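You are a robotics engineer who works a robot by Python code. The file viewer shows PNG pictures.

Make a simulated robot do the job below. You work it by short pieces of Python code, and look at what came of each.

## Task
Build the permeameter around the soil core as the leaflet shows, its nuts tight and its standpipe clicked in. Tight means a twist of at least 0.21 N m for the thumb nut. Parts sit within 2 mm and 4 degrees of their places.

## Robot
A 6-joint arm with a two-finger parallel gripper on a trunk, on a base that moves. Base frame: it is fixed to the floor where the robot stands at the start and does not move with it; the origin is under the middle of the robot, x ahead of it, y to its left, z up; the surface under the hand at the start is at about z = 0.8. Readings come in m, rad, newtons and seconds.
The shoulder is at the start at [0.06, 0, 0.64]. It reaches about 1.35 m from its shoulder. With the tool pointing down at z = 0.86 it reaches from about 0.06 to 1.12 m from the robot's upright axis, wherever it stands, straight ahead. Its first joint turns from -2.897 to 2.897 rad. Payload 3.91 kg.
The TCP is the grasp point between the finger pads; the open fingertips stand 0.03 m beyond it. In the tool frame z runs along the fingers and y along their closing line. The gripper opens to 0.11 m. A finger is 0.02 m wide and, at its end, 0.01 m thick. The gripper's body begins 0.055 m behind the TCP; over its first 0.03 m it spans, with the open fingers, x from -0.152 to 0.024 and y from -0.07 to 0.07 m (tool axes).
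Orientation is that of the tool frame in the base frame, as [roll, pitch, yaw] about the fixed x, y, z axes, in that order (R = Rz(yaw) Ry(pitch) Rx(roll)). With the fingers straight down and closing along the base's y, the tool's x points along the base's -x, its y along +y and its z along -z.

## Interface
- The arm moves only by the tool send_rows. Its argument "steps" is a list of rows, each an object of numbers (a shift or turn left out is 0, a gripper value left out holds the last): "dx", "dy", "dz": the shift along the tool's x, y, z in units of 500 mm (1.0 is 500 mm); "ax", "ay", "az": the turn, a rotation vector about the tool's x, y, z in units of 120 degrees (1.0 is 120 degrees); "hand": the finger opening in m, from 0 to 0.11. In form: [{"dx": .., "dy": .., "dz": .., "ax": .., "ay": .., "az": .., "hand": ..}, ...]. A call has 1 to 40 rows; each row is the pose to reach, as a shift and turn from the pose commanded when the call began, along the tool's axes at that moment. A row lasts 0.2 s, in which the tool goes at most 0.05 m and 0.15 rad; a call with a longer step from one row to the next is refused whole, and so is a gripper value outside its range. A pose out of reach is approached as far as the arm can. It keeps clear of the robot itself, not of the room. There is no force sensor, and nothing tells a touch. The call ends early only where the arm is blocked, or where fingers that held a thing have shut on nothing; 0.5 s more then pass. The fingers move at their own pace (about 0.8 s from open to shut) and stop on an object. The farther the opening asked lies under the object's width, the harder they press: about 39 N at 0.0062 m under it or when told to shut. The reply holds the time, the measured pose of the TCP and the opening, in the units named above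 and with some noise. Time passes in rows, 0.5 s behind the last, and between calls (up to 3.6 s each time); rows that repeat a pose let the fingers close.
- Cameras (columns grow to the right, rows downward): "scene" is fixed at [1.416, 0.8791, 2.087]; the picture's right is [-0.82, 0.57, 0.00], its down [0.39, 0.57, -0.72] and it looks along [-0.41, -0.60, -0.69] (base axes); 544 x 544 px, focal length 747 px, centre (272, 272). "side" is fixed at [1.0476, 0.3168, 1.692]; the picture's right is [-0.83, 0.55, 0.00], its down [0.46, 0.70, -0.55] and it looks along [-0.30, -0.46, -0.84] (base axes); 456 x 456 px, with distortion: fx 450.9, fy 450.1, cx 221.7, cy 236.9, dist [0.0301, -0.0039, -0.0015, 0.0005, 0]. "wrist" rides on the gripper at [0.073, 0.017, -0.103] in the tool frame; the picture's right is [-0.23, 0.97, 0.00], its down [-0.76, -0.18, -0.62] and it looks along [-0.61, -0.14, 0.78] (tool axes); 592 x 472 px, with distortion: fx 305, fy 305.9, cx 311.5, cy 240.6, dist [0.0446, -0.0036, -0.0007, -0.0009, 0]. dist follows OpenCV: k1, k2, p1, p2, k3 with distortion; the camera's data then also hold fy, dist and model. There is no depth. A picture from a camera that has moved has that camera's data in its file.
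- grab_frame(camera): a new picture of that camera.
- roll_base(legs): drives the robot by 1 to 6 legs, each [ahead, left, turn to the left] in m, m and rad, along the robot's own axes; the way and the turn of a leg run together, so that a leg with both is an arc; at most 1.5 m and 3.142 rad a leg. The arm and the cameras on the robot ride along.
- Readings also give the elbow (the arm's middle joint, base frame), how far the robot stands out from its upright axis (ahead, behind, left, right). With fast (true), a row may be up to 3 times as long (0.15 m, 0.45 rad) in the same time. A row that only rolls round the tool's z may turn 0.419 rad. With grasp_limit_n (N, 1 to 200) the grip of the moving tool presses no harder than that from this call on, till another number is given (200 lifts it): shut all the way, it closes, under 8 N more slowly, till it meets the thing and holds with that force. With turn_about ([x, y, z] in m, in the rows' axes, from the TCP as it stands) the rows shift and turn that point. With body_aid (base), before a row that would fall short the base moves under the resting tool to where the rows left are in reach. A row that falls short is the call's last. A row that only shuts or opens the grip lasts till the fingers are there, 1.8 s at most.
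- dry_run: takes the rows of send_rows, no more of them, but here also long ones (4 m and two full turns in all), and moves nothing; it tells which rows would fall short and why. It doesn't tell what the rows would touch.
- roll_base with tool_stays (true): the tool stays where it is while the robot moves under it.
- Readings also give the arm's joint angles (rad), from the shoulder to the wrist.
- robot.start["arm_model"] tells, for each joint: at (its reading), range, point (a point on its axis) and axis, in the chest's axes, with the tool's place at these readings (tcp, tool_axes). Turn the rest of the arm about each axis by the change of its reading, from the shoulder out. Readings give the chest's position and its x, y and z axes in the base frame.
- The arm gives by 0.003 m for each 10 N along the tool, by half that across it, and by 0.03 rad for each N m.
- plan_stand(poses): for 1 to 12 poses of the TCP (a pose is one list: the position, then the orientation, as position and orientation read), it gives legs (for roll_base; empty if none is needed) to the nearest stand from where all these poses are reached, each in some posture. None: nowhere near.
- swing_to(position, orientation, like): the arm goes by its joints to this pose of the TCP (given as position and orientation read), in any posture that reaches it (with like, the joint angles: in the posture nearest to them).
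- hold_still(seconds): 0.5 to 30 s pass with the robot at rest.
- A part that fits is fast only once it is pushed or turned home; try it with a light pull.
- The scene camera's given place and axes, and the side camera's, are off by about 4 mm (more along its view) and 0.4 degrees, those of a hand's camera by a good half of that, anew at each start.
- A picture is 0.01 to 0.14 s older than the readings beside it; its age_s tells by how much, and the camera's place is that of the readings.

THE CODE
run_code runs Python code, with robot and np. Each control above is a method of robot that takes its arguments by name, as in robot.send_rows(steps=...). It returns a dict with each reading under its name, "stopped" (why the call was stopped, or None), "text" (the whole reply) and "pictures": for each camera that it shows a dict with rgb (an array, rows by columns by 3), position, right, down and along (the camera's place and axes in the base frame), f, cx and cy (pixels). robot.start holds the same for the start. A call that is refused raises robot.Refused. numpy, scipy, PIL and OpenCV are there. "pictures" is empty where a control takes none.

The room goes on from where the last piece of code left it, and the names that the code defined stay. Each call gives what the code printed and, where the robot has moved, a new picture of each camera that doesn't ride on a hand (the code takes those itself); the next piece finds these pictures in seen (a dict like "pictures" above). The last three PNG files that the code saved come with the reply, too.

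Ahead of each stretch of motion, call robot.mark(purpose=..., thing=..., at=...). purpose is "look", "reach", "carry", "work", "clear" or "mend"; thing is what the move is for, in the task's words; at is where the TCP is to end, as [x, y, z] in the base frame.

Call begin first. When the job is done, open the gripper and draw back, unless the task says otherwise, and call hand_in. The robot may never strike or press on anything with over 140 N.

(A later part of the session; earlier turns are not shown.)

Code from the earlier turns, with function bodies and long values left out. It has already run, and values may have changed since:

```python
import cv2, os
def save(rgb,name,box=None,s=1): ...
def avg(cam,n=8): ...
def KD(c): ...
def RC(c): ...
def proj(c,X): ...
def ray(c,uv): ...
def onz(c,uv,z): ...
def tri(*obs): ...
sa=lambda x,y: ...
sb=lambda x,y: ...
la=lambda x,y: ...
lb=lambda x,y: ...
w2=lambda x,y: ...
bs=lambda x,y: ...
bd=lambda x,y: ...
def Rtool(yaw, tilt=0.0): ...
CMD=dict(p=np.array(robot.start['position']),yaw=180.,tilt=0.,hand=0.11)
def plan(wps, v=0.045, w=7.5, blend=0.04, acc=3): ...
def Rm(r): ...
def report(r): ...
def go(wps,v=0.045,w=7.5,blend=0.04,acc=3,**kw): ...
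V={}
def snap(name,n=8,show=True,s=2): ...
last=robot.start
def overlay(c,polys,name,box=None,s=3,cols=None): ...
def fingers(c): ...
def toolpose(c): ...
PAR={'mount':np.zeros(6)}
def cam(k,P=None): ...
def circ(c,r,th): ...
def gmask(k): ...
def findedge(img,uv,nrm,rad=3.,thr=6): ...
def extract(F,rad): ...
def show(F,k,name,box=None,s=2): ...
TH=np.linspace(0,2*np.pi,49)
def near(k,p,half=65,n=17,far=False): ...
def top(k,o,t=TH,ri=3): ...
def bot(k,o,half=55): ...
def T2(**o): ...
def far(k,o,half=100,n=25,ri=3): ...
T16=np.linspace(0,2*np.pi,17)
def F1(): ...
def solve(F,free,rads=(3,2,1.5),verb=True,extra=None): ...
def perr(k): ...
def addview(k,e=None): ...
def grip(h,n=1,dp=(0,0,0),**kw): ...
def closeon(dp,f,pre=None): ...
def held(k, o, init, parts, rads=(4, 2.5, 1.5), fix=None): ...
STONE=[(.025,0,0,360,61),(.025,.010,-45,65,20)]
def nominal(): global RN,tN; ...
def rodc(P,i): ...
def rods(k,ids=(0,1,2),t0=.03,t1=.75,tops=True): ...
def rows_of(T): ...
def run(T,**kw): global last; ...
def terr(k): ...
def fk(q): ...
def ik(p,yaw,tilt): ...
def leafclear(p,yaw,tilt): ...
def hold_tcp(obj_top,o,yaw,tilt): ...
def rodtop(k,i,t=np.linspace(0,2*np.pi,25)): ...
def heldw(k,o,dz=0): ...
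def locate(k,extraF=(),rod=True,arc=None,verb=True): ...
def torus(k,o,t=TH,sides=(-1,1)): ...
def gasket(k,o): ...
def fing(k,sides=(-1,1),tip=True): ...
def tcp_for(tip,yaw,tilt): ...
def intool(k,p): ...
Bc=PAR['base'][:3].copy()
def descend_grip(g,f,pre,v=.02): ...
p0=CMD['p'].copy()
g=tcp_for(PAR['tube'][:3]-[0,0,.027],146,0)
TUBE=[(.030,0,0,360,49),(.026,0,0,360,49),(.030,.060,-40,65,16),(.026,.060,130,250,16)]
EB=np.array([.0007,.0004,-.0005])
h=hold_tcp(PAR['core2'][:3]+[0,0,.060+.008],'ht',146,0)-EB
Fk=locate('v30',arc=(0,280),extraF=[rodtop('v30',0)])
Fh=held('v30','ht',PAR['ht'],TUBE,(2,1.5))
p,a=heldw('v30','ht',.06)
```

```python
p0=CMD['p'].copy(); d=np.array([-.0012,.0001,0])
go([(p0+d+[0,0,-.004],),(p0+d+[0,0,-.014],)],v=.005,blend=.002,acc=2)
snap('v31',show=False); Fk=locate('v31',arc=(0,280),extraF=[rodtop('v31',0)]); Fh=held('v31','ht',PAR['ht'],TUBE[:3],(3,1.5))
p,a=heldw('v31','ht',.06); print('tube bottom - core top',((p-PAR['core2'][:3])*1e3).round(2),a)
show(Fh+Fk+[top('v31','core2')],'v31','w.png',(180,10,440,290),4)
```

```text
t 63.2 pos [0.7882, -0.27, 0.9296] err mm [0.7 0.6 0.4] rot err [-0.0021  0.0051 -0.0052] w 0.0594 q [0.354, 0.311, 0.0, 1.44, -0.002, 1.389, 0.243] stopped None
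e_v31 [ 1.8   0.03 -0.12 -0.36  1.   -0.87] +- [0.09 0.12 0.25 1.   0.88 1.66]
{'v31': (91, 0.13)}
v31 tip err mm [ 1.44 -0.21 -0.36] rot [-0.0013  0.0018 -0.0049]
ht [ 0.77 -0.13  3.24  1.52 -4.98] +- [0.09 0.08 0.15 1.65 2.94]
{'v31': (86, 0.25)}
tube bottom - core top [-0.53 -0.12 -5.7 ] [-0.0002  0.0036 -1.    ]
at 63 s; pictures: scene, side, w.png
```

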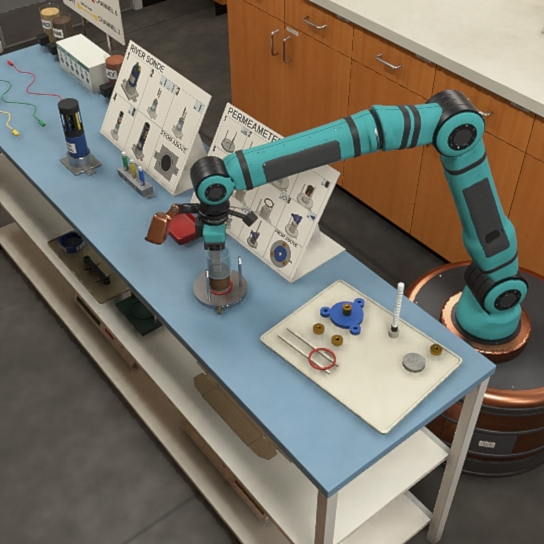

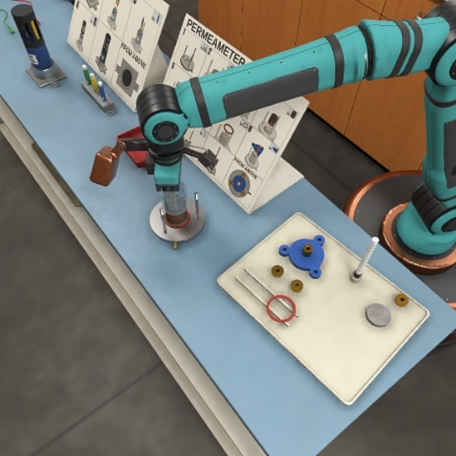

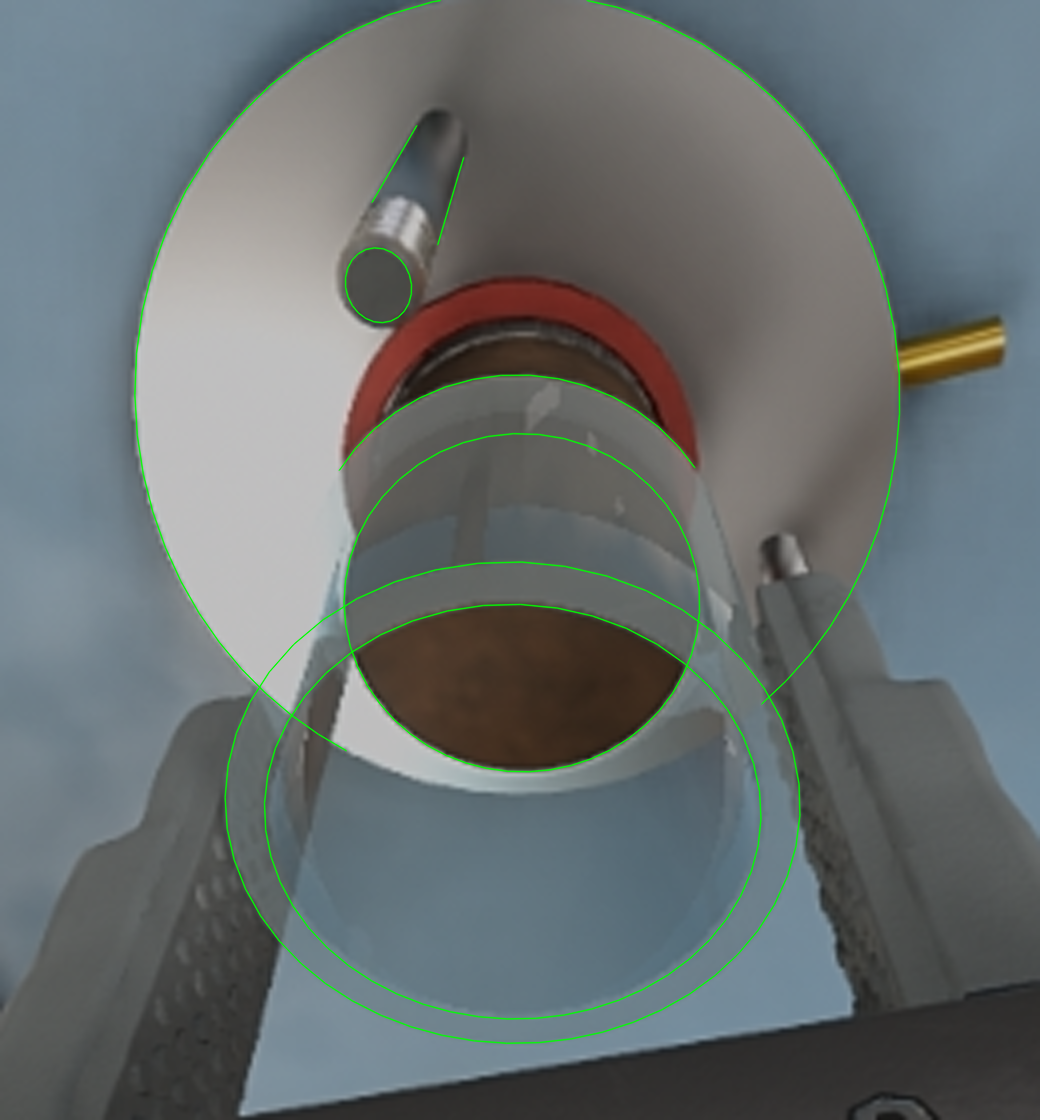

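```python
go([(CMD['p']+[0,-.0003,-.0497],)],v=.009,acc=3)
snap('v32',show=False); Fk=locate('v32',arc=(20,260),extraF=[rodtop('v32',0)]); Fh=held('v32','ht',PAR['ht'],TUBE[:3],(3,1.5))
p,a=heldw('v32','ht',.06); print('tube bottom - base',((p-Bc)*1e3).round(2),a)
show(Fh+Fk+[top('v32','core2')],'v32','w.png',(180,10,440,290),4)
```

```text
t 65.0 pos [0.7885, -0.2688, 0.8807] err mm [1.  2.1 1.2] rot err [-0.0032  0.0034 -0.0052] w 0.0594 q [0.354, 0.321, 0.0, 1.513, -0.002, 1.304, 0.244] stopped None
e_v32 [-0.03 -0.76  0.14 -1.3   1.02 -1.43] +- [0.05 0.08 0.2  1.   0.76 1.67]
{'v32': (91, 0.21)}
v32 tip err mm [1.2  0.24 0.4 ] rot [-0.0015  0.0009 -0.0061]
ht [ 0.69 -0.17  3.35  2.23 -5.84] +- [0.1  0.08 0.2  1.69 2.85]
{'v32': (82, 0.33)}
tube bottom - base [0.19 0.62 3.77] [ 0.0006  0.0046 -1.    ]
at 65 s; pictures: scene, side, w.png
```

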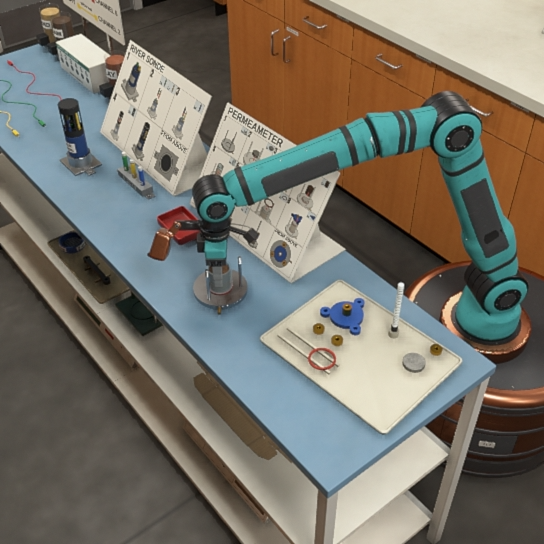

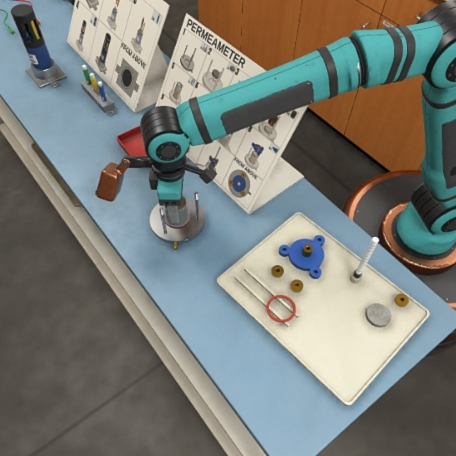

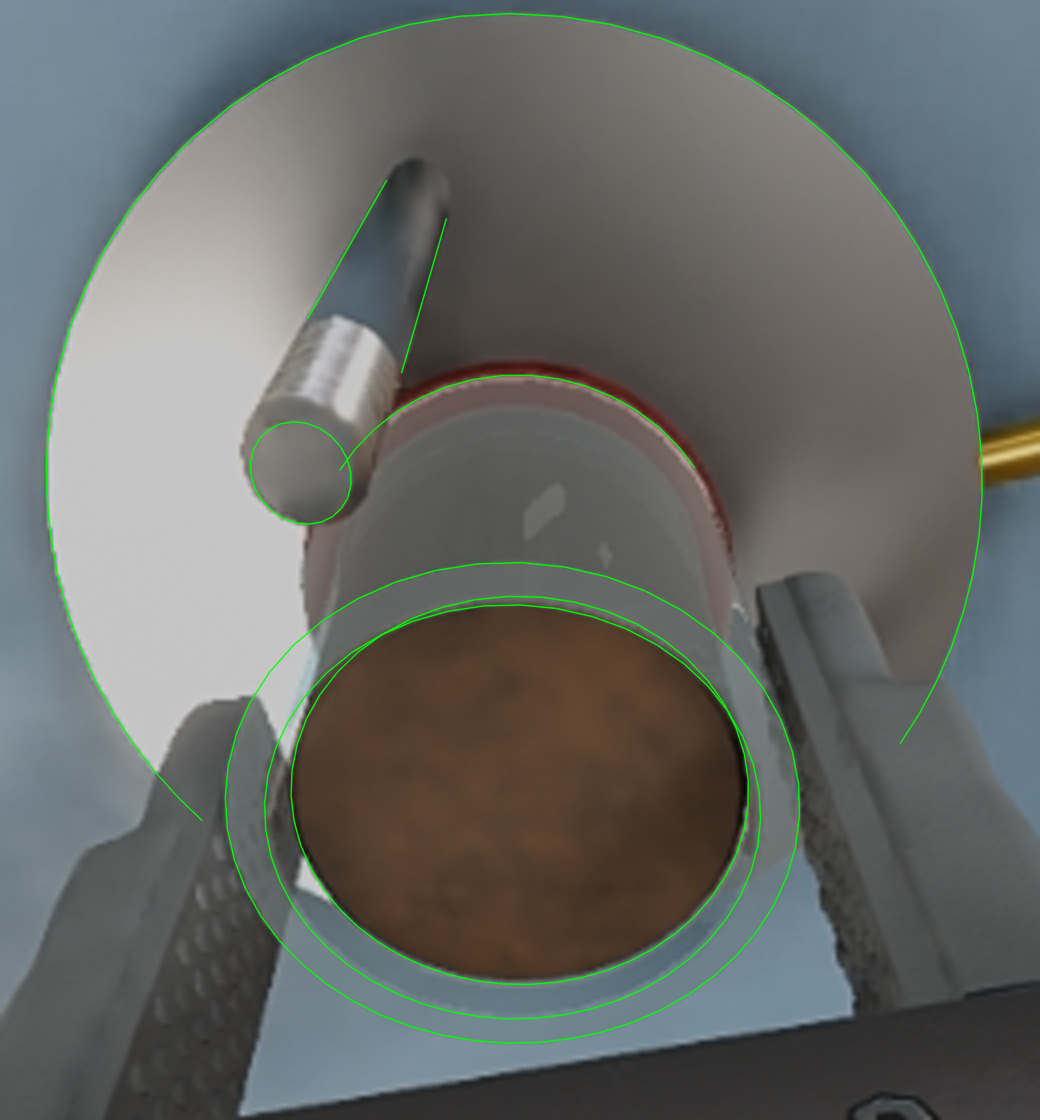

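```python
robot.mark(purpose='clear',thing='clear cell tube',at=(CMD['p']+[0,0,.1]).tolist())
q=np.r_[CMD['p']+[0,-.0002,-.0005],146,0,0]; q2=q.copy(); q2[5]=.076
run(np.array([q,q2]))
snap('v33',show=False); Fk=locate('v33',arc=(20,260),extraF=[rodtop('v33',0)]); Fh=held('v33','ht',PAR['ht'],TUBE[:3],(3,1.5))
p,a=heldw('v33','ht',.0); print('tube top - base',((p-Bc)*1e3).round(2),a); PAR['tube2']=np.r_[p,.03,.06,.026]
solve([far('v33','core2',100)],['core2']); print('core',(PAR['core2'][:3]-Bc)*1e3)
show(Fh+Fk+[top('v33','core2')],'v33','a.png',(180,10,440,290),4)
assert abs(p[2]-Bc[2]-.063)<.0015 and last['width']>.07
p0=CMD['p'].copy(); g=tcp_for(PAR['stoneA'][:3]-[0,0,.009],135,0)
robot.mark(purpose='reach',thing='upper porous stone',at=g.tolist())
go([(p0+[0,0,.11],),([.66,.06,.985],139),(g+[.02,0,.11],135,0,.07),(g+[0,0,.03],)],v=.045,blend=.035)
snap('v34',show=False); addview('v34')
PAR['nut3']=np.r_[onz(cam('D1'),sb(1153,566),.8165)[0],.0138,.013,.0044]
Fk=[top('v34','stoneA'),bot('v34','stoneA')]; PAR['stoneA'][3]=.025
solve(Fk,['e_v34'],(5,3,2,1.5)); terr('v34'); print(intool('v34',PAR['stoneA']),intool('v34',PAR['pipe'])); F34=Fk
show(Fk+[top('v34','nut3')],'v34','w.png',(0,0,592,330),2.5)
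```

```text
t 65.6 pos [0.7875, -0.2683, 0.8787] err mm [ 0.   2.8 -0.3] rot err [-0.0016  0.0023 -0.0052] w 0.0766 q [0.354, 0.321, 0.0, 1.517, -0.002, 1.3, 0.243] stopped None
e_v33 [ 0.25  0.23  0.55  0.75  0.71 -0.74] +- [0.06 0.08 0.21 1.01 0.83 1.58]
{'v33': (82, 0.16)}
v33 tip err mm [ 0.39  0.67 -0.74] rot [-0.0011  0.0013 -0.0038]
ht [-0.49  0.05  3.06  5.67 -3.74] +- [0.09 0.07 0.16 1.74 2.91]
{'v33': (91, 0.27)}
tube top - base [ 0.45  0.08 62.42] [-0.0039  0.0052 -1.    ]
core2 [ 788.29 -269.87  871.49   24.8    48.7 ] +- [0.31 0.32 0.48 0.05 0.2 ]
{'v33': (25, 0.1)}
core [ 0.3973  0.8395 58.6861]
t 70.3 pos [0.565, 0.1785, 0.866] err mm [ 2.1  0.3 -2.3] rot err [-0.004   0.0011 -0.0002] w 0.0706 q [-0.344, -0.065, 0.0, 2.018, -0.003, 1.187, 1.131] stopped None
e_v34 [ 0.73  1.37  0.39  0.52 -0.26 -0.01] +- [0.13 0.13 0.25 1.93 1.94 2.  ]
{'v34': (65, 0.07)}
v34 tip err mm [ 1.85  1.42 -1.42] rot [-0.0033 -0.0026  0.0017]
[ 0.0004 -0.0023  0.0518] [-0.05   -0.0841 -0.0959]
at 70 s; pictures: scene, side, a.png, w.png
```

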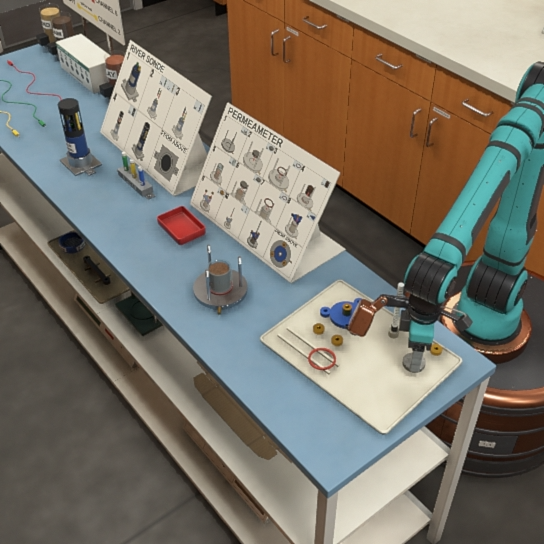

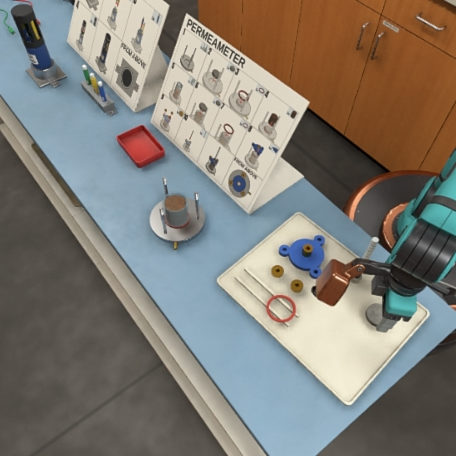

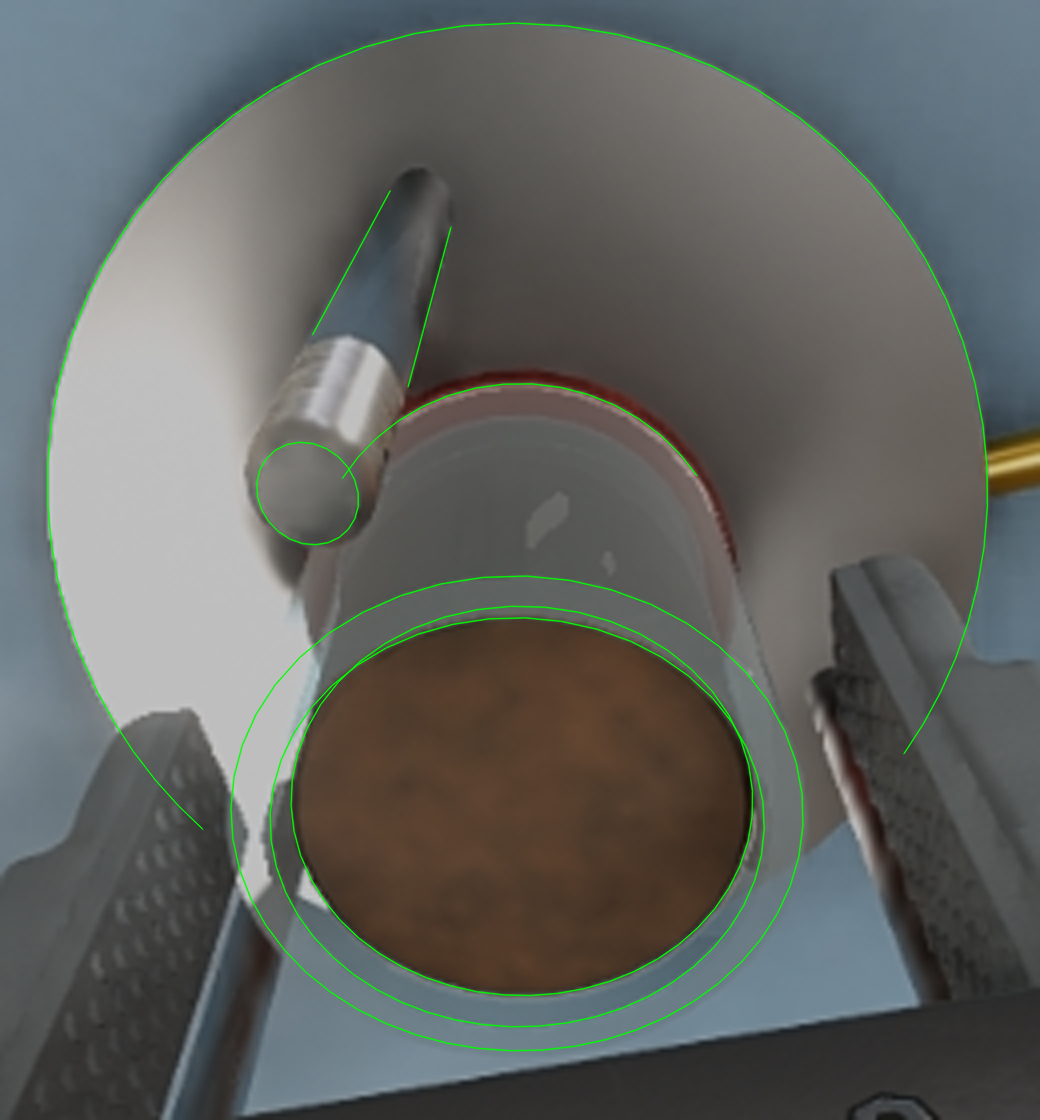

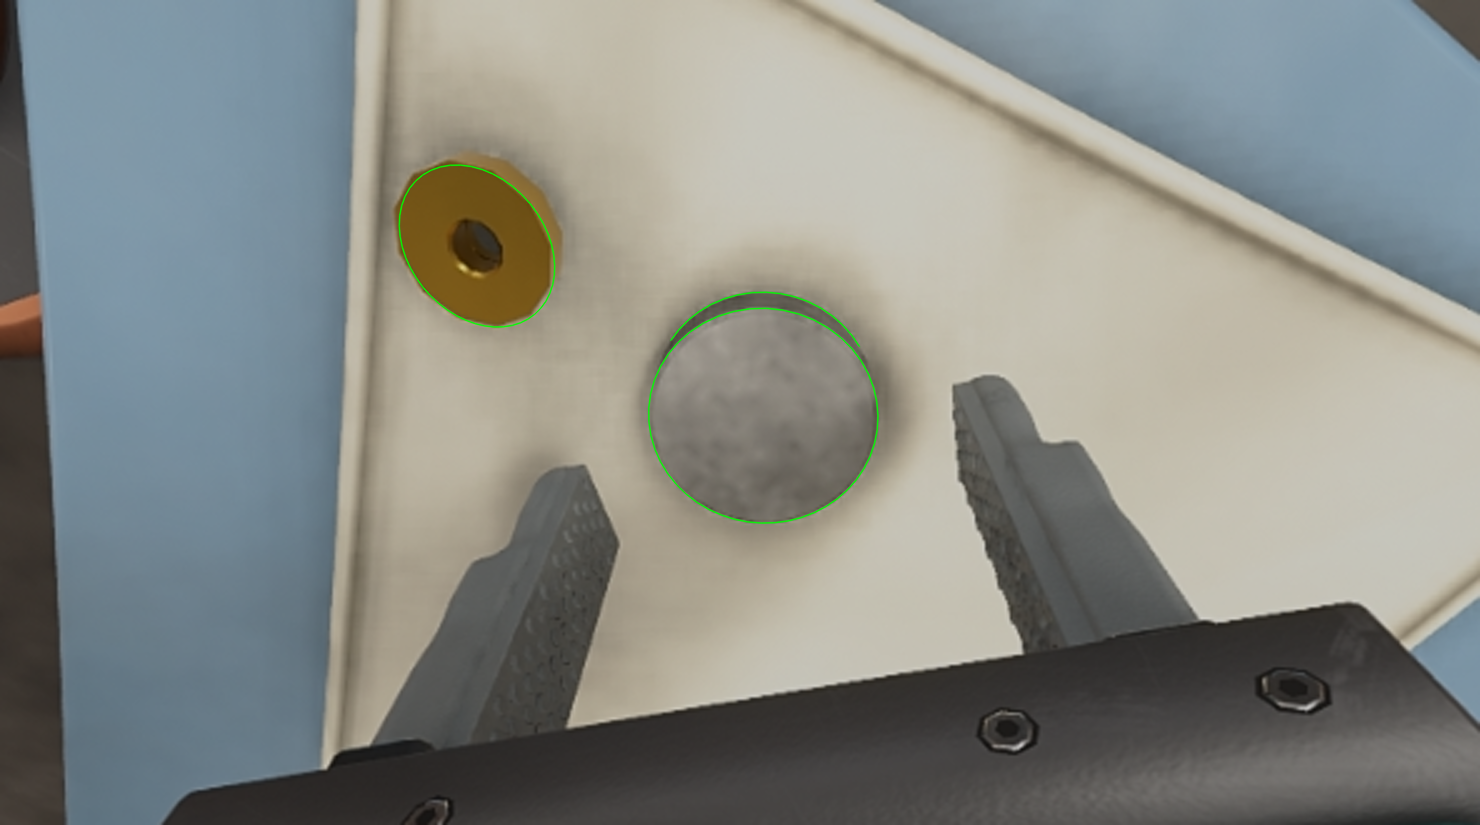

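```python
descend_grip(CMD['p']+[-.0017,-.0013,-.0284],10,.062)
snap('v35',show=False); Fh=held('v35','hs',[0,0,.0234,0,0],STONE); z0=PAR['hs'].copy()
robot.mark(purpose='carry',thing='upper porous stone',at=hold_tcp(Bc+[0,0,.072],'hs',146,0).tolist())
if z0[2]<.025:
    go([(CMD['p']+[0.003,0,.025],),(CMD['p']+[.05,-.01,.04],136)],v=.025,blend=.012,acc=2)
    snap('v36',show=False); Fh=held('v36','hs',PAR['hs'],STONE)
    show(Fh,'v36','w.png',(0,0,592,330),2)
```

```text
t 72.8 pos [0.5627, 0.1785, 0.8395] err mm [ 1.5  1.6 -0.4] rot err [ 0.004   0.0017 -0.0012] w 0.0483 q [-0.34, -0.054, 0.0, 2.059, 0.002, 1.134, 1.124] stopped None
hs [-0.12 -0.05 24.26  2.29  1.19] +- [0.13 0.08 0.31 6.33 7.62]
{'v35': (63, 0.1)}
t 74.2 pos [0.6108, 0.1704, 0.88] err mm [-0.4  3.5  0.1] rot err [-0.0053 -0.0032 -0.0017] w 0.0483 q [-0.3, -0.003, 0.0, 1.927, -0.005, 1.213, 1.07] stopped None
hs [-0.22 -0.09 24.5   3.13 -1.23] +- [0.13 0.08 0.3  6.11 7.86]
{'v36': (62, 0.07)}
at 74 s; pictures: scene, side, w.png
```

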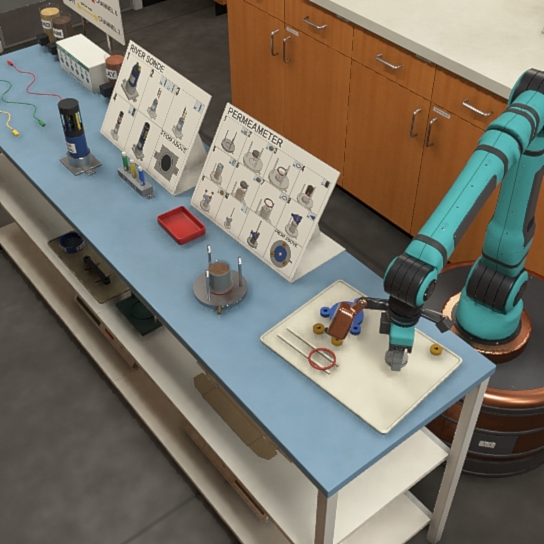

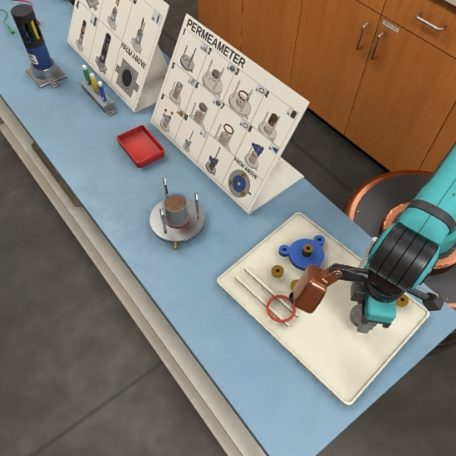

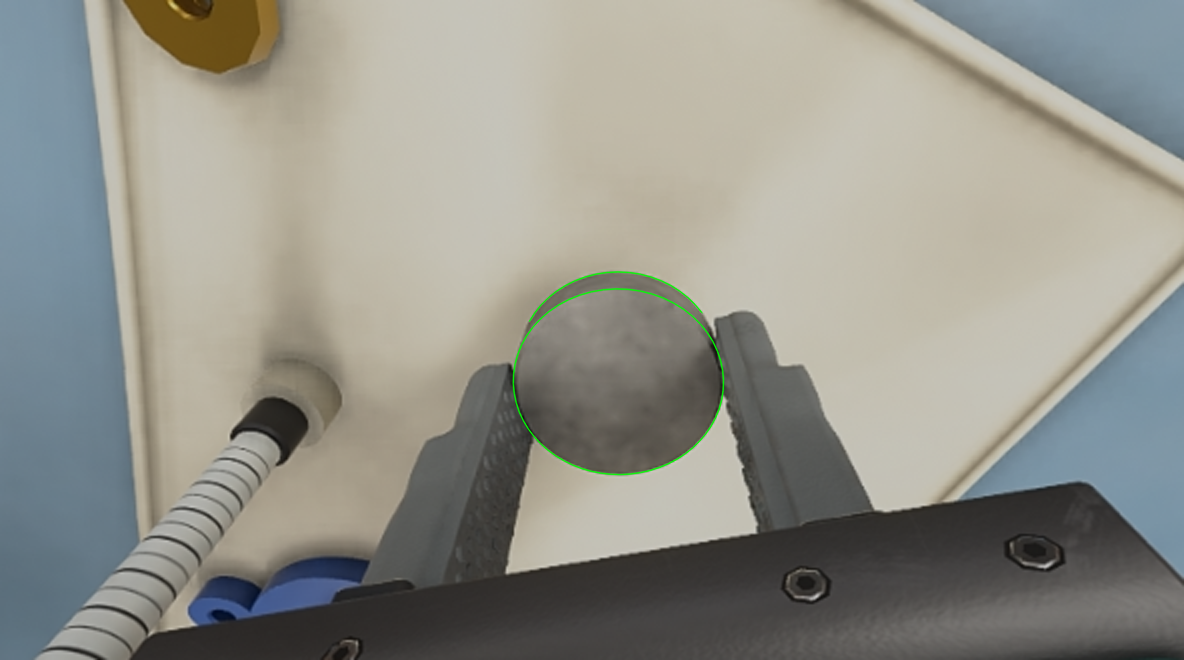

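```python
def creep(a,b,box=(280,160,340,220)):
    f=lambda k:(lambda x:(x-cv2.GaussianBlur(x,(0,0),4)).astype(np.float32))(V[k]['rgb'].mean(2))
    A=f(a)[box[1]:box[3],box[0]:box[2]]; M=np.float32([[1,0,box[0]],[0,1,box[1]]])
    cc,M=cv2.findTransformECC(A,f(b),M,cv2.MOTION_TRANSLATION); return cc,M[:,2]-box[:2]
cc,d=creep('v35','v36'); print(cc,d)
if np.abs(d).max()<.15:
    go([([.68,.10,.885],138),([.765,-.15,.905],144)],v=.03,blend=.04)
    snap('v37',show=False); Fh=held('v37','hs',PAR['hs'],STONE); print(creep('v35','v37'))
    show(Fh,'v37','w.png',(0,0,592,330),2)
```

```text
0.9672383227384916 [-0.0458 -0.0237]
t 78.1 pos [0.7653, -0.1494, 0.9044] err mm [ 0.3  0.6 -0.6] rot err [-0.0012 -0.0078 -0.0023] w 0.0483 q [0.209, 0.222, 0.0, 1.609, 0.002, 1.302, 0.419] stopped None
hs [-0.2  -0.06 24.41  2.07 -3.46] +- [0.14 0.08 0.32 6.43 7.83]
{'v37': (61, 0.1)}
(0.8838138069121474, array([0.0127, 0.1114]))
at 78 s; pictures: scene, side, w.png
```

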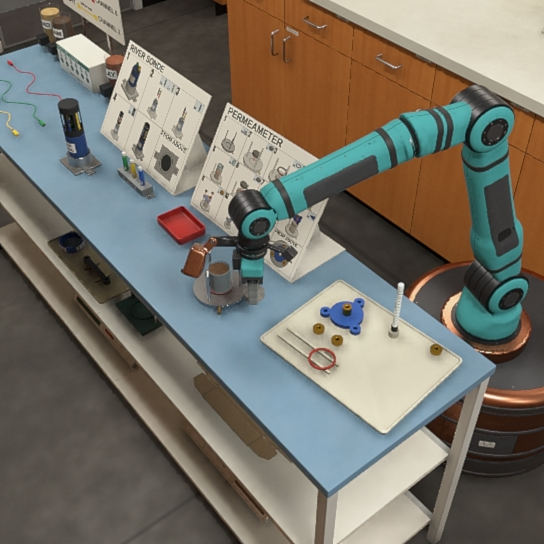

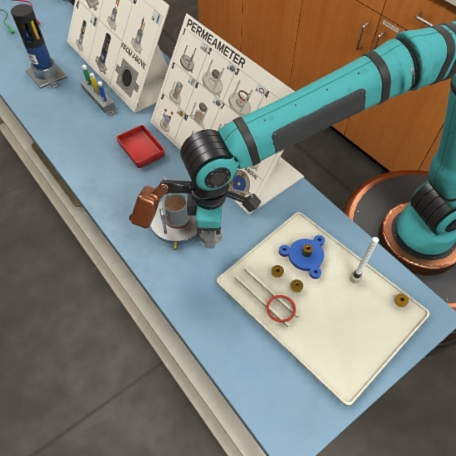

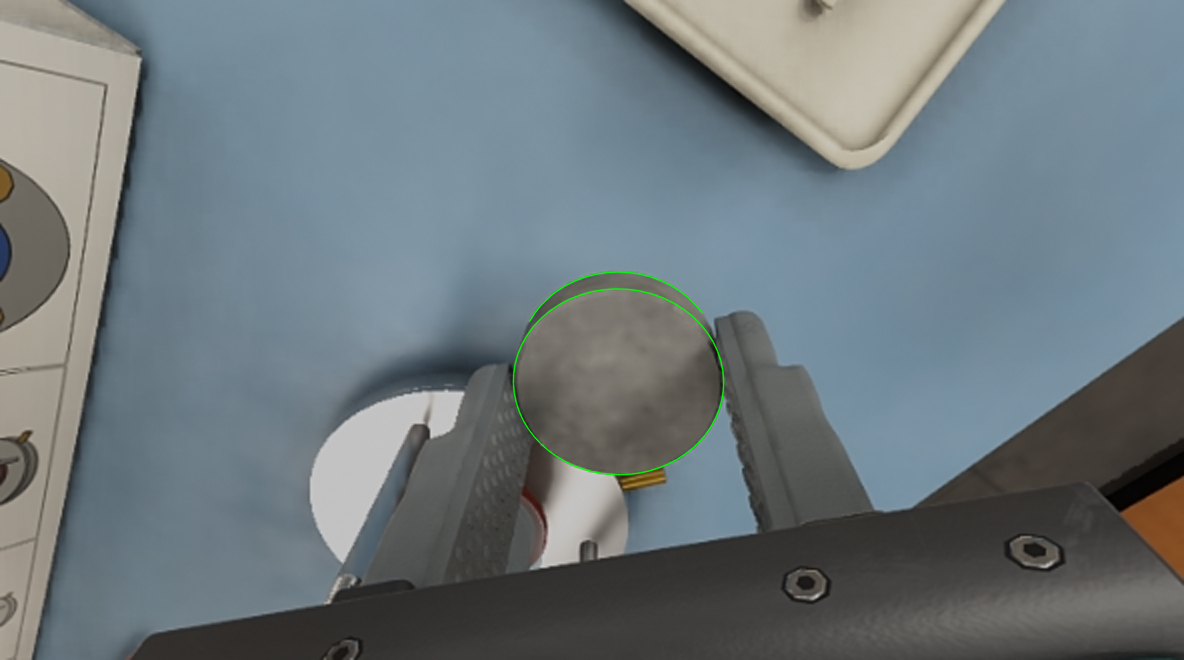

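```python
PAR['tube2'][:3]=Bc+[.0003,.0003,.0628]
EB=np.array([.0012,.0002,-.0005]); h=hold_tcp(PAR['tube2'][:3]+[0,0,.010+.006],'hs',146,0)-EB
go([([.772,-.185,.965],145),([h[0],h[1],.968],146),(h,)],v=.025,blend=.018)
snap('v38',show=False); Fk=locate('v38',arc=(20,260),extraF=[rodtop('v38',0)]); Fh=held('v38','hs',PAR['hs'],STONE,(2,1.5))
p,a=heldw('v38','hs',.01); print('stone bottom - tube top',((p-PAR['tube2'][:3])*1e3).round(2),a)
show(Fh+Fk+[top('v38','tube2'),top('v38','tube2',TH,5)],'v38','w.png',(180,10,440,290),4.5); save(V['v38']['rgb'],'a.png',(220,90,400,260),6)
```

```text
t 80.4 pos [0.7867, -0.2698, 0.9168] err mm [-0.2  0.6  0.3] rot err [ 0.0006  0.002  -0.0032] w 0.0483 q [0.354, 0.311, 0.0, 1.463, 0.0, 1.367, 0.243] stopped None
e_v38 [ 0.56 -0.64 -0.38 -0.65  1.   -1.01] +- [0.08 0.1  0.23 1.   0.83 1.64]
{'v38': (91, 0.14)}
v38 tip err mm [ 1.06  0.41 -0.11] rot [ 0.0006  0.0011 -0.0044]
hs [-0.15 -0.02 24.3   3.52 -4.61] +- [0.14 0.08 0.32 6.49 7.77]
{'v38': (63, 0.09)}
stone bottom - tube top [-0.18  0.33  6.5 ] [-0.0014  0.0064 -1.    ]
at 80 s; pictures: scene, side, w.png, a.png
```

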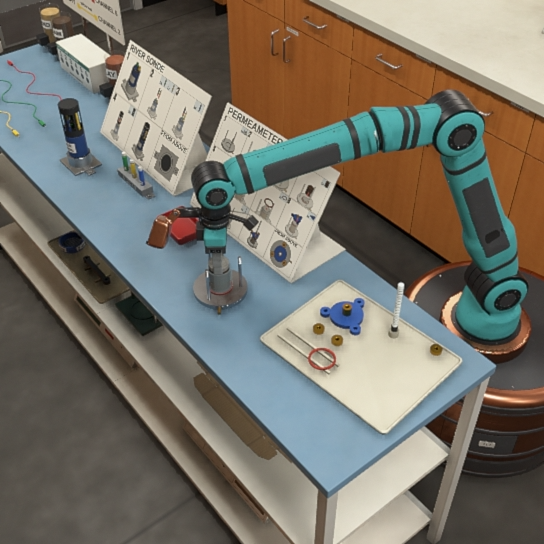

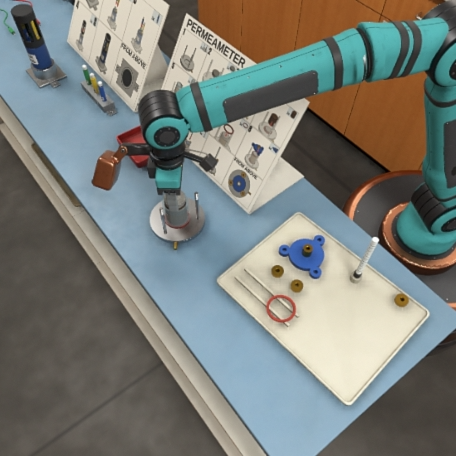

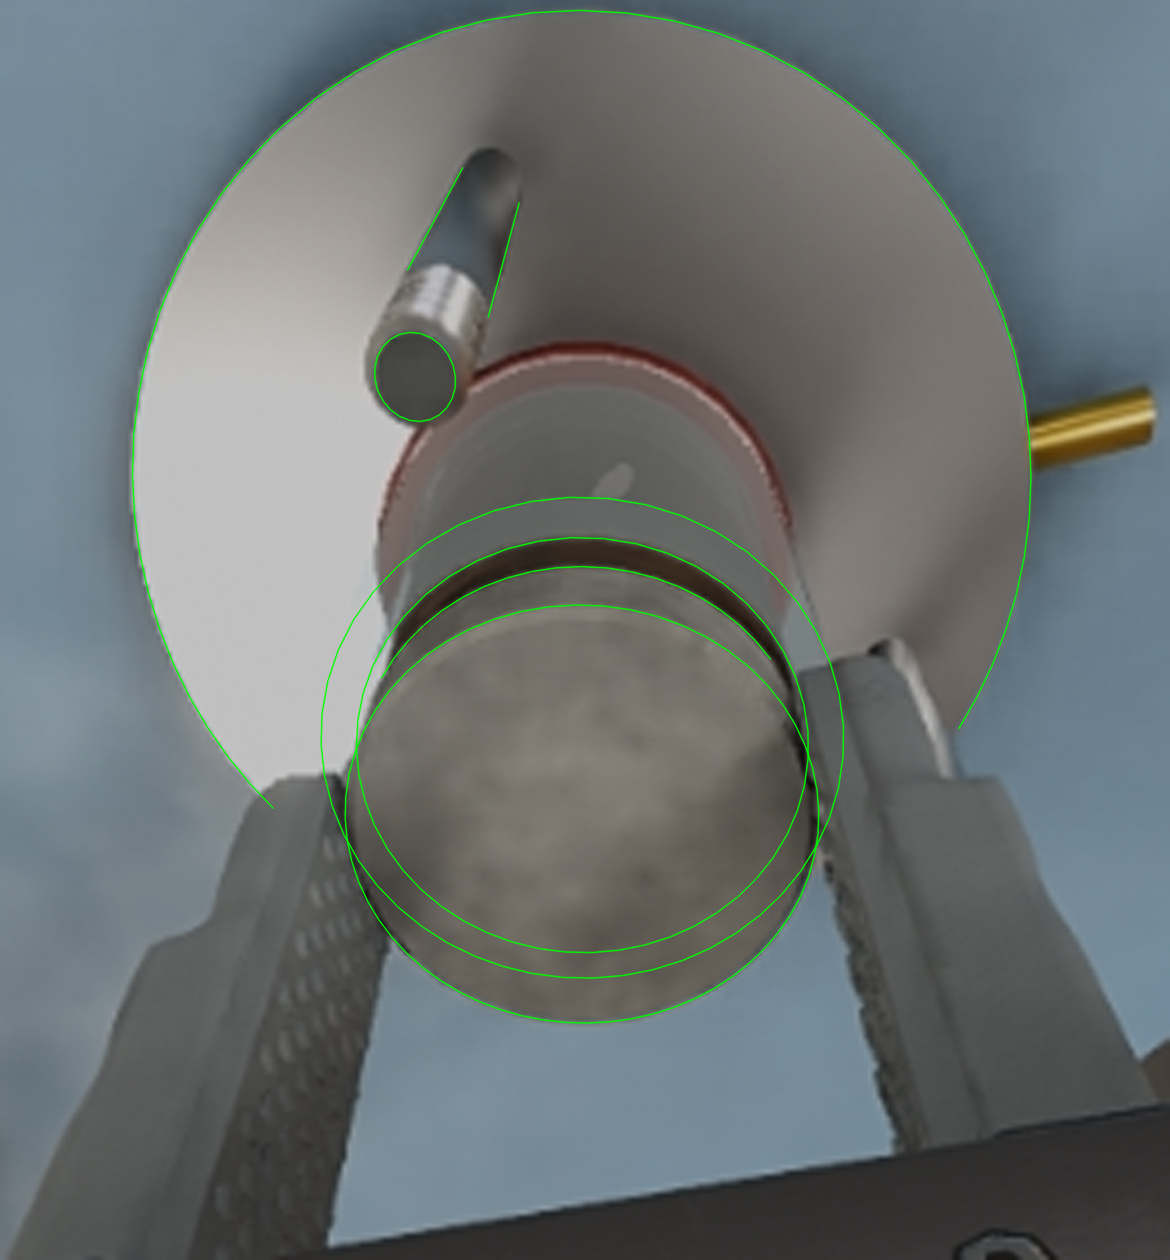

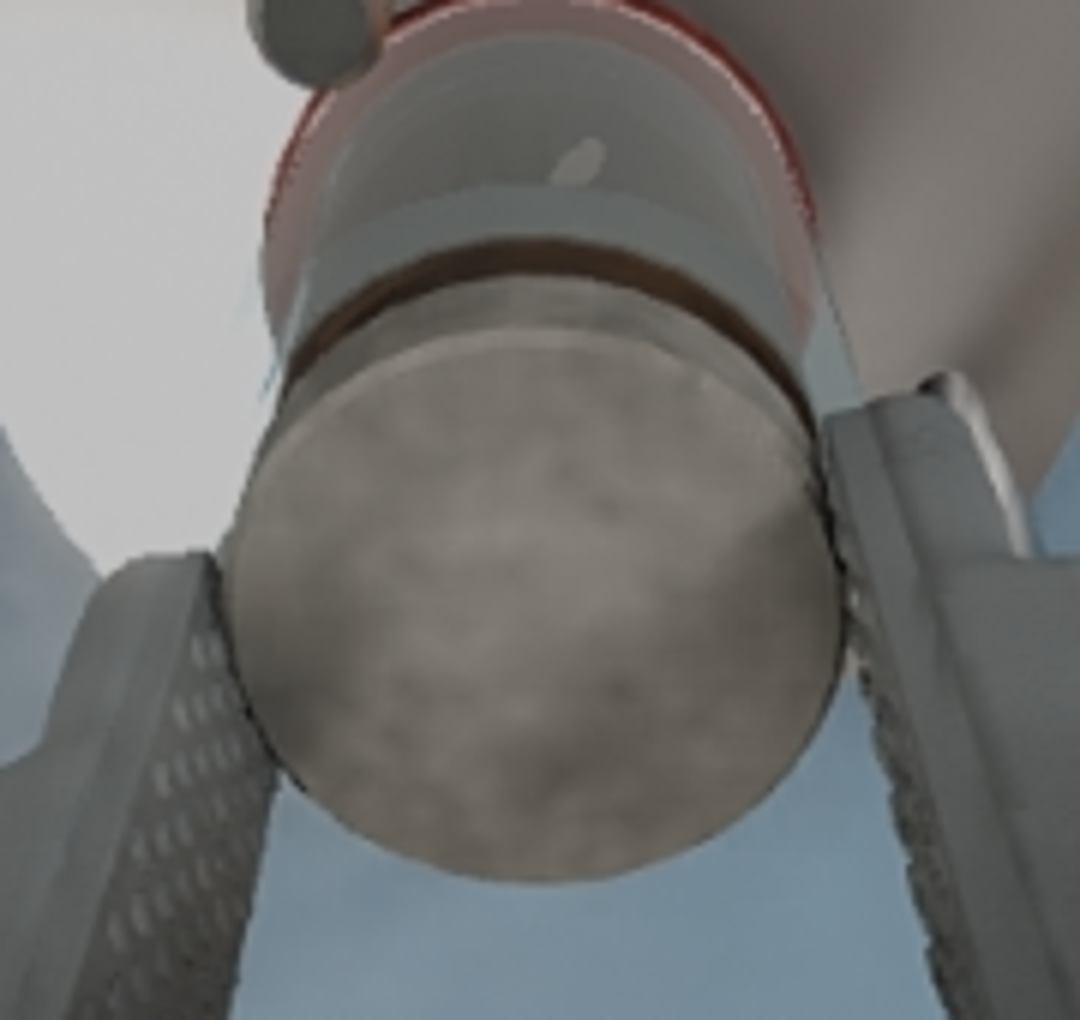

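```python
go([(CMD['p']+[-.0002,-.0003,-.0083],)],v=.004,acc=2)
snap('v39',show=False); Fk=locate('v39',arc=(20,260),extraF=[rodtop('v39',0)]); Fh=held('v39','hs',PAR['hs'],STONE[:1],(2,1.5),[.001,.001,.0005,.02,.005])
p,a=heldw('v39','hs',.01); print('stone bottom - tube top',((p-PAR['tube2'][:3])*1e3).round(2),a,creep('v38','v39'))
save(V['v39']['rgb'],'a.png',(220,90,400,260),6)
```

```text
t 81.5 pos [0.7873, -0.2687, 0.9102] err mm [0.6 2.  2. ] rot err [-0.0005  0.0003 -0.0032] w 0.0483 q [0.356, 0.312, 0.0, 1.471, 0.0, 1.353, 0.241] stopped None
e_v39 [ 0.29  0.46  0.53 -0.01  1.66 -1.34] +- [0.08 0.1  0.23 1.02 0.86 1.67]
{'v39': (92, 0.17)}
v39 tip err mm [ 1.43 -0.03  1.26] rot [ 0.0007 -0.0008 -0.0062]
hs [-0.11 -0.02 24.22  5.03 -4.77] +- [0.19 0.09 0.37 7.52 4.32]
{'v39': (43, 0.12)}
stone bottom - tube top [-0.04 -0.38 -0.34] [-0.0007  0.0075 -1.    ] (0.9865934704450394, array([-0.0135,  0.0092]))
at 82 s; pictures: scene, side, a.png
```

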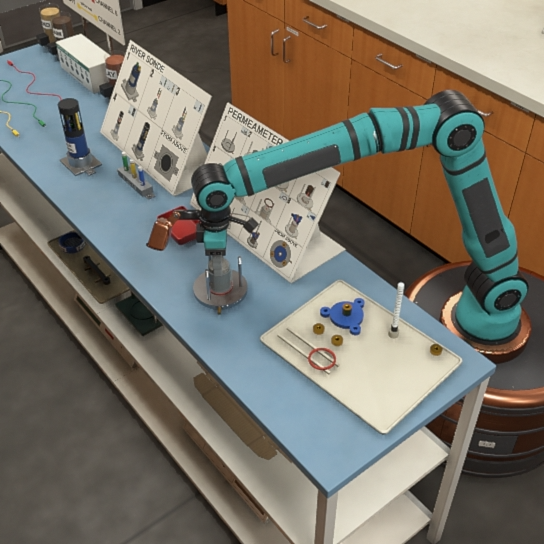

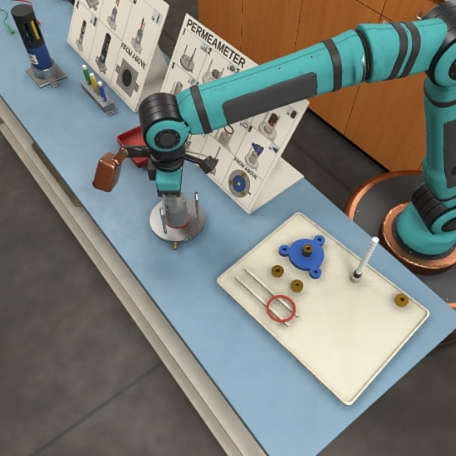

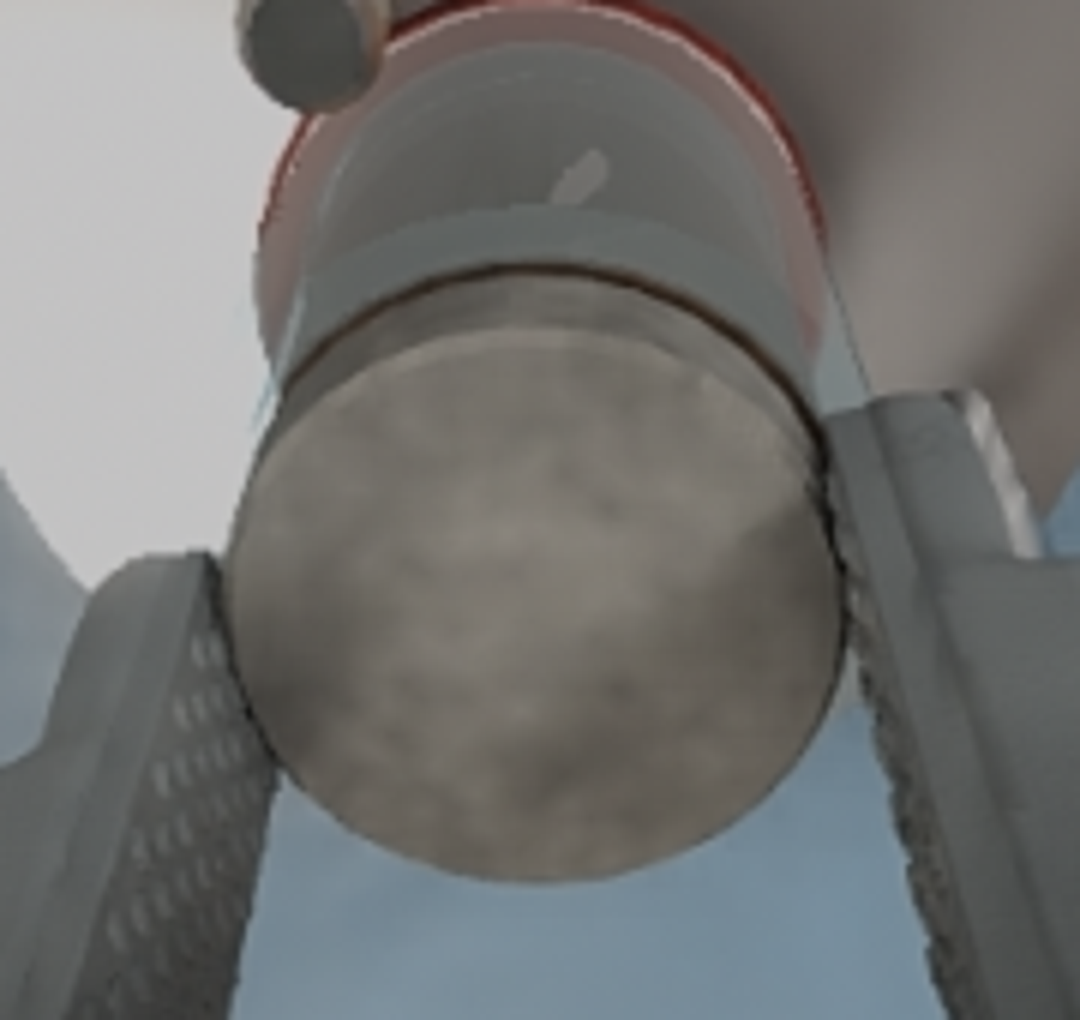

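```python
robot.mark(purpose='clear',thing='upper porous stone',at=(CMD['p']+[0,0,.07]).tolist())
grip(.064)
snap('v40',show=False); Fk=locate('v40',arc=(20,260),extraF=[rodtop('v40',0)])
Fh=held('v40','tmp2',[0,0,.0285,0,0],[(.025,0,0,360,61)],(4,2,1.5),[.003,.003,.003,.05,.05])
p,a=heldw('v40','tmp2'); print('stone top - base',((p-Bc)*1e3).round(2),a); PAR['st2']=np.r_[p,.025,.01]
show(Fh+[top('v40','tube2')],'v40','a.png',(220,90,400,260),6)
```

```text
t 82.1 pos [0.7874, -0.2691, 0.91] err mm [0.7 1.6 1.8] rot err [ 0.0035 -0.0012 -0.0032] w 0.0636 q [0.356, 0.314, 0.0, 1.471, 0.003, 1.354, 0.239] stopped None
e_v40 [ 1.24 -0.04 -0.15 -0.41  0.21 -1.23] +- [0.08 0.1  0.24 0.97 0.86 1.69]
{'v40': (87, 0.19)}
v40 tip err mm [ 1.6  -0.33  1.12] rot [ 0.0038 -0.0009 -0.0051]
tmp2 [ 0.7   2.04 26.54 -0.1  -0.61] +- [0.17 0.06 0.34 7.7  7.75]
{'v40': (60, 0.1)}
stone top - base [ 0.93  1.7  70.  ] [ 0.0014  0.0042 -1.    ]
at 82 s; pictures: scene, side, a.png
```

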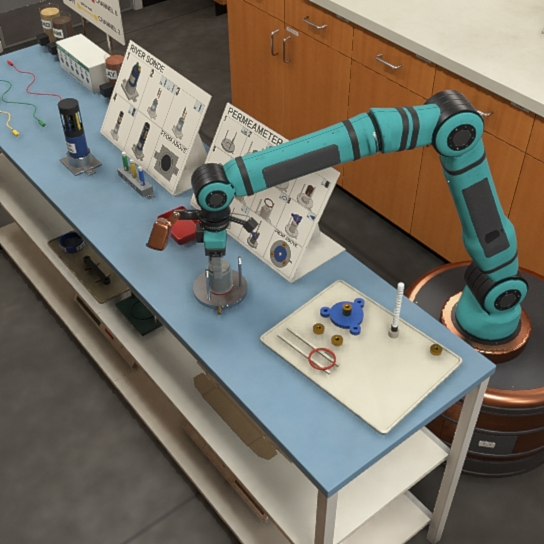

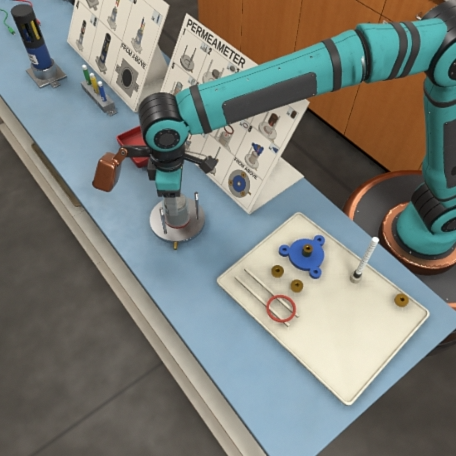

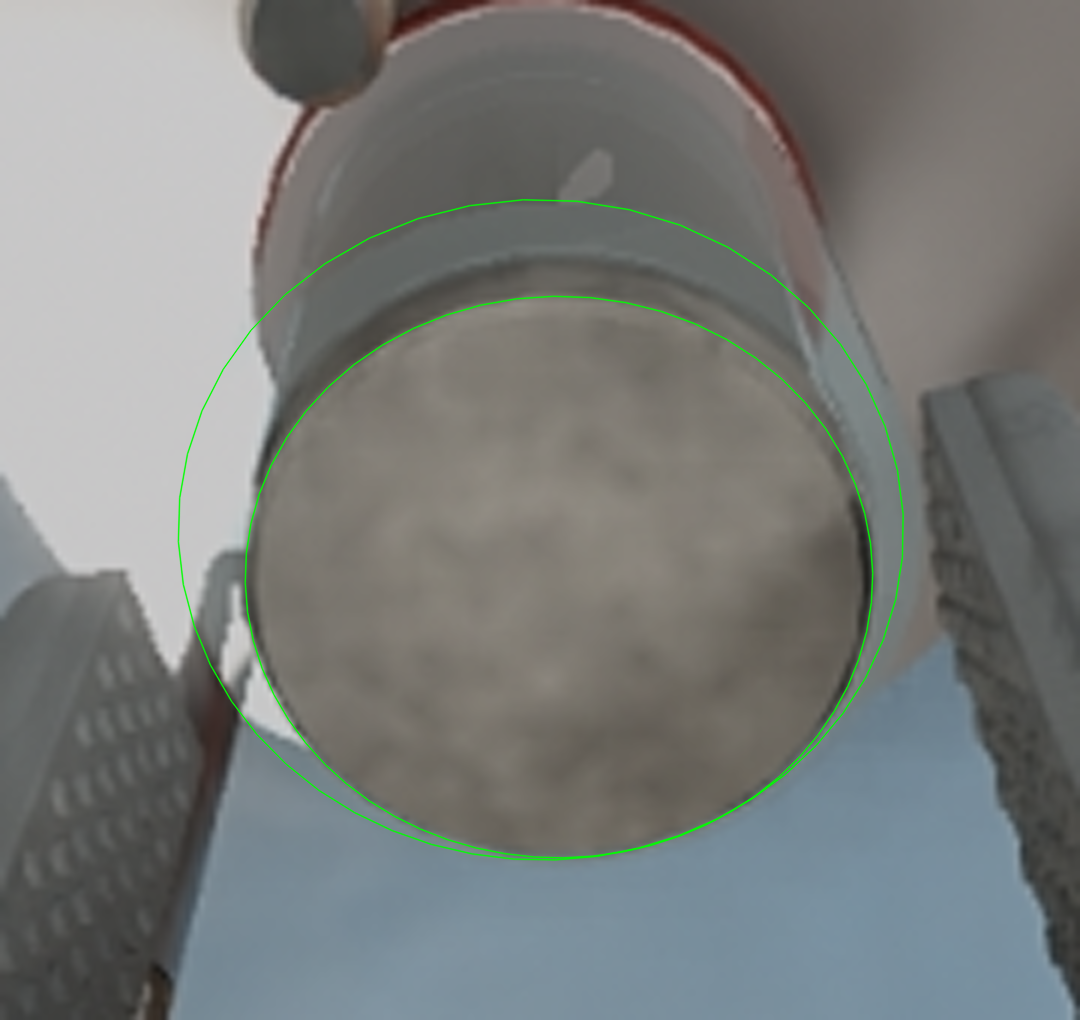

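```python
go([(CMD['p']+[0,0,.012],)],v=.006,acc=2)
snap('v41',show=False); Fk=locate('v41',arc=(20,260),extraF=[rodtop('v41',0)])
Fh=held('v41','tmp2',np.r_[intool('v41',PAR['st2']),0,0],[(.025,0,0,360,61)],(4,2,1.5),[.003,.003,.003,.05,.05])
p,a=heldw('v41','tmp2'); print('stone top - base',((p-Bc)*1e3).round(2),a); PAR['st2']=np.r_[p,.025,.01]
show(Fh+[top('v41','tube2'),bot('v41','tube2',70)],'v41','a.png',(220,70,400,250),6); save(V['v41']['rgb'],'b.png',(220,70,400,250),6)
```

```text
t 83.3 pos [0.787, -0.2687, 0.9197] err mm [ 0.3  2.  -0.5] rot err [-0.0005  0.0003 -0.0032] w 0.0636 q [0.356, 0.311, 0.0, 1.454, 0.002, 1.372, 0.241] stopped None
e_v41 [ 1.39  0.24  0.04 -0.45  0.8  -1.87] +- [0.09 0.11 0.24 0.98 0.9  1.67]
{'v41': (89, 0.15)}
v41 tip err mm [ 1.8  -0.22 -0.35] rot [ 0.0015 -0.0006 -0.0051]
tmp2 [ 1.15  0.74 37.03  2.75 -1.21] +- [0.17 0.08 0.37 8.31 8.71]
{'v41': (60, 0.08)}
stone top - base [ 0.03  1.01 70.03] [-0.001  0.004 -1.   ]
at 83 s; pictures: scene, side, a.png, b.png
```

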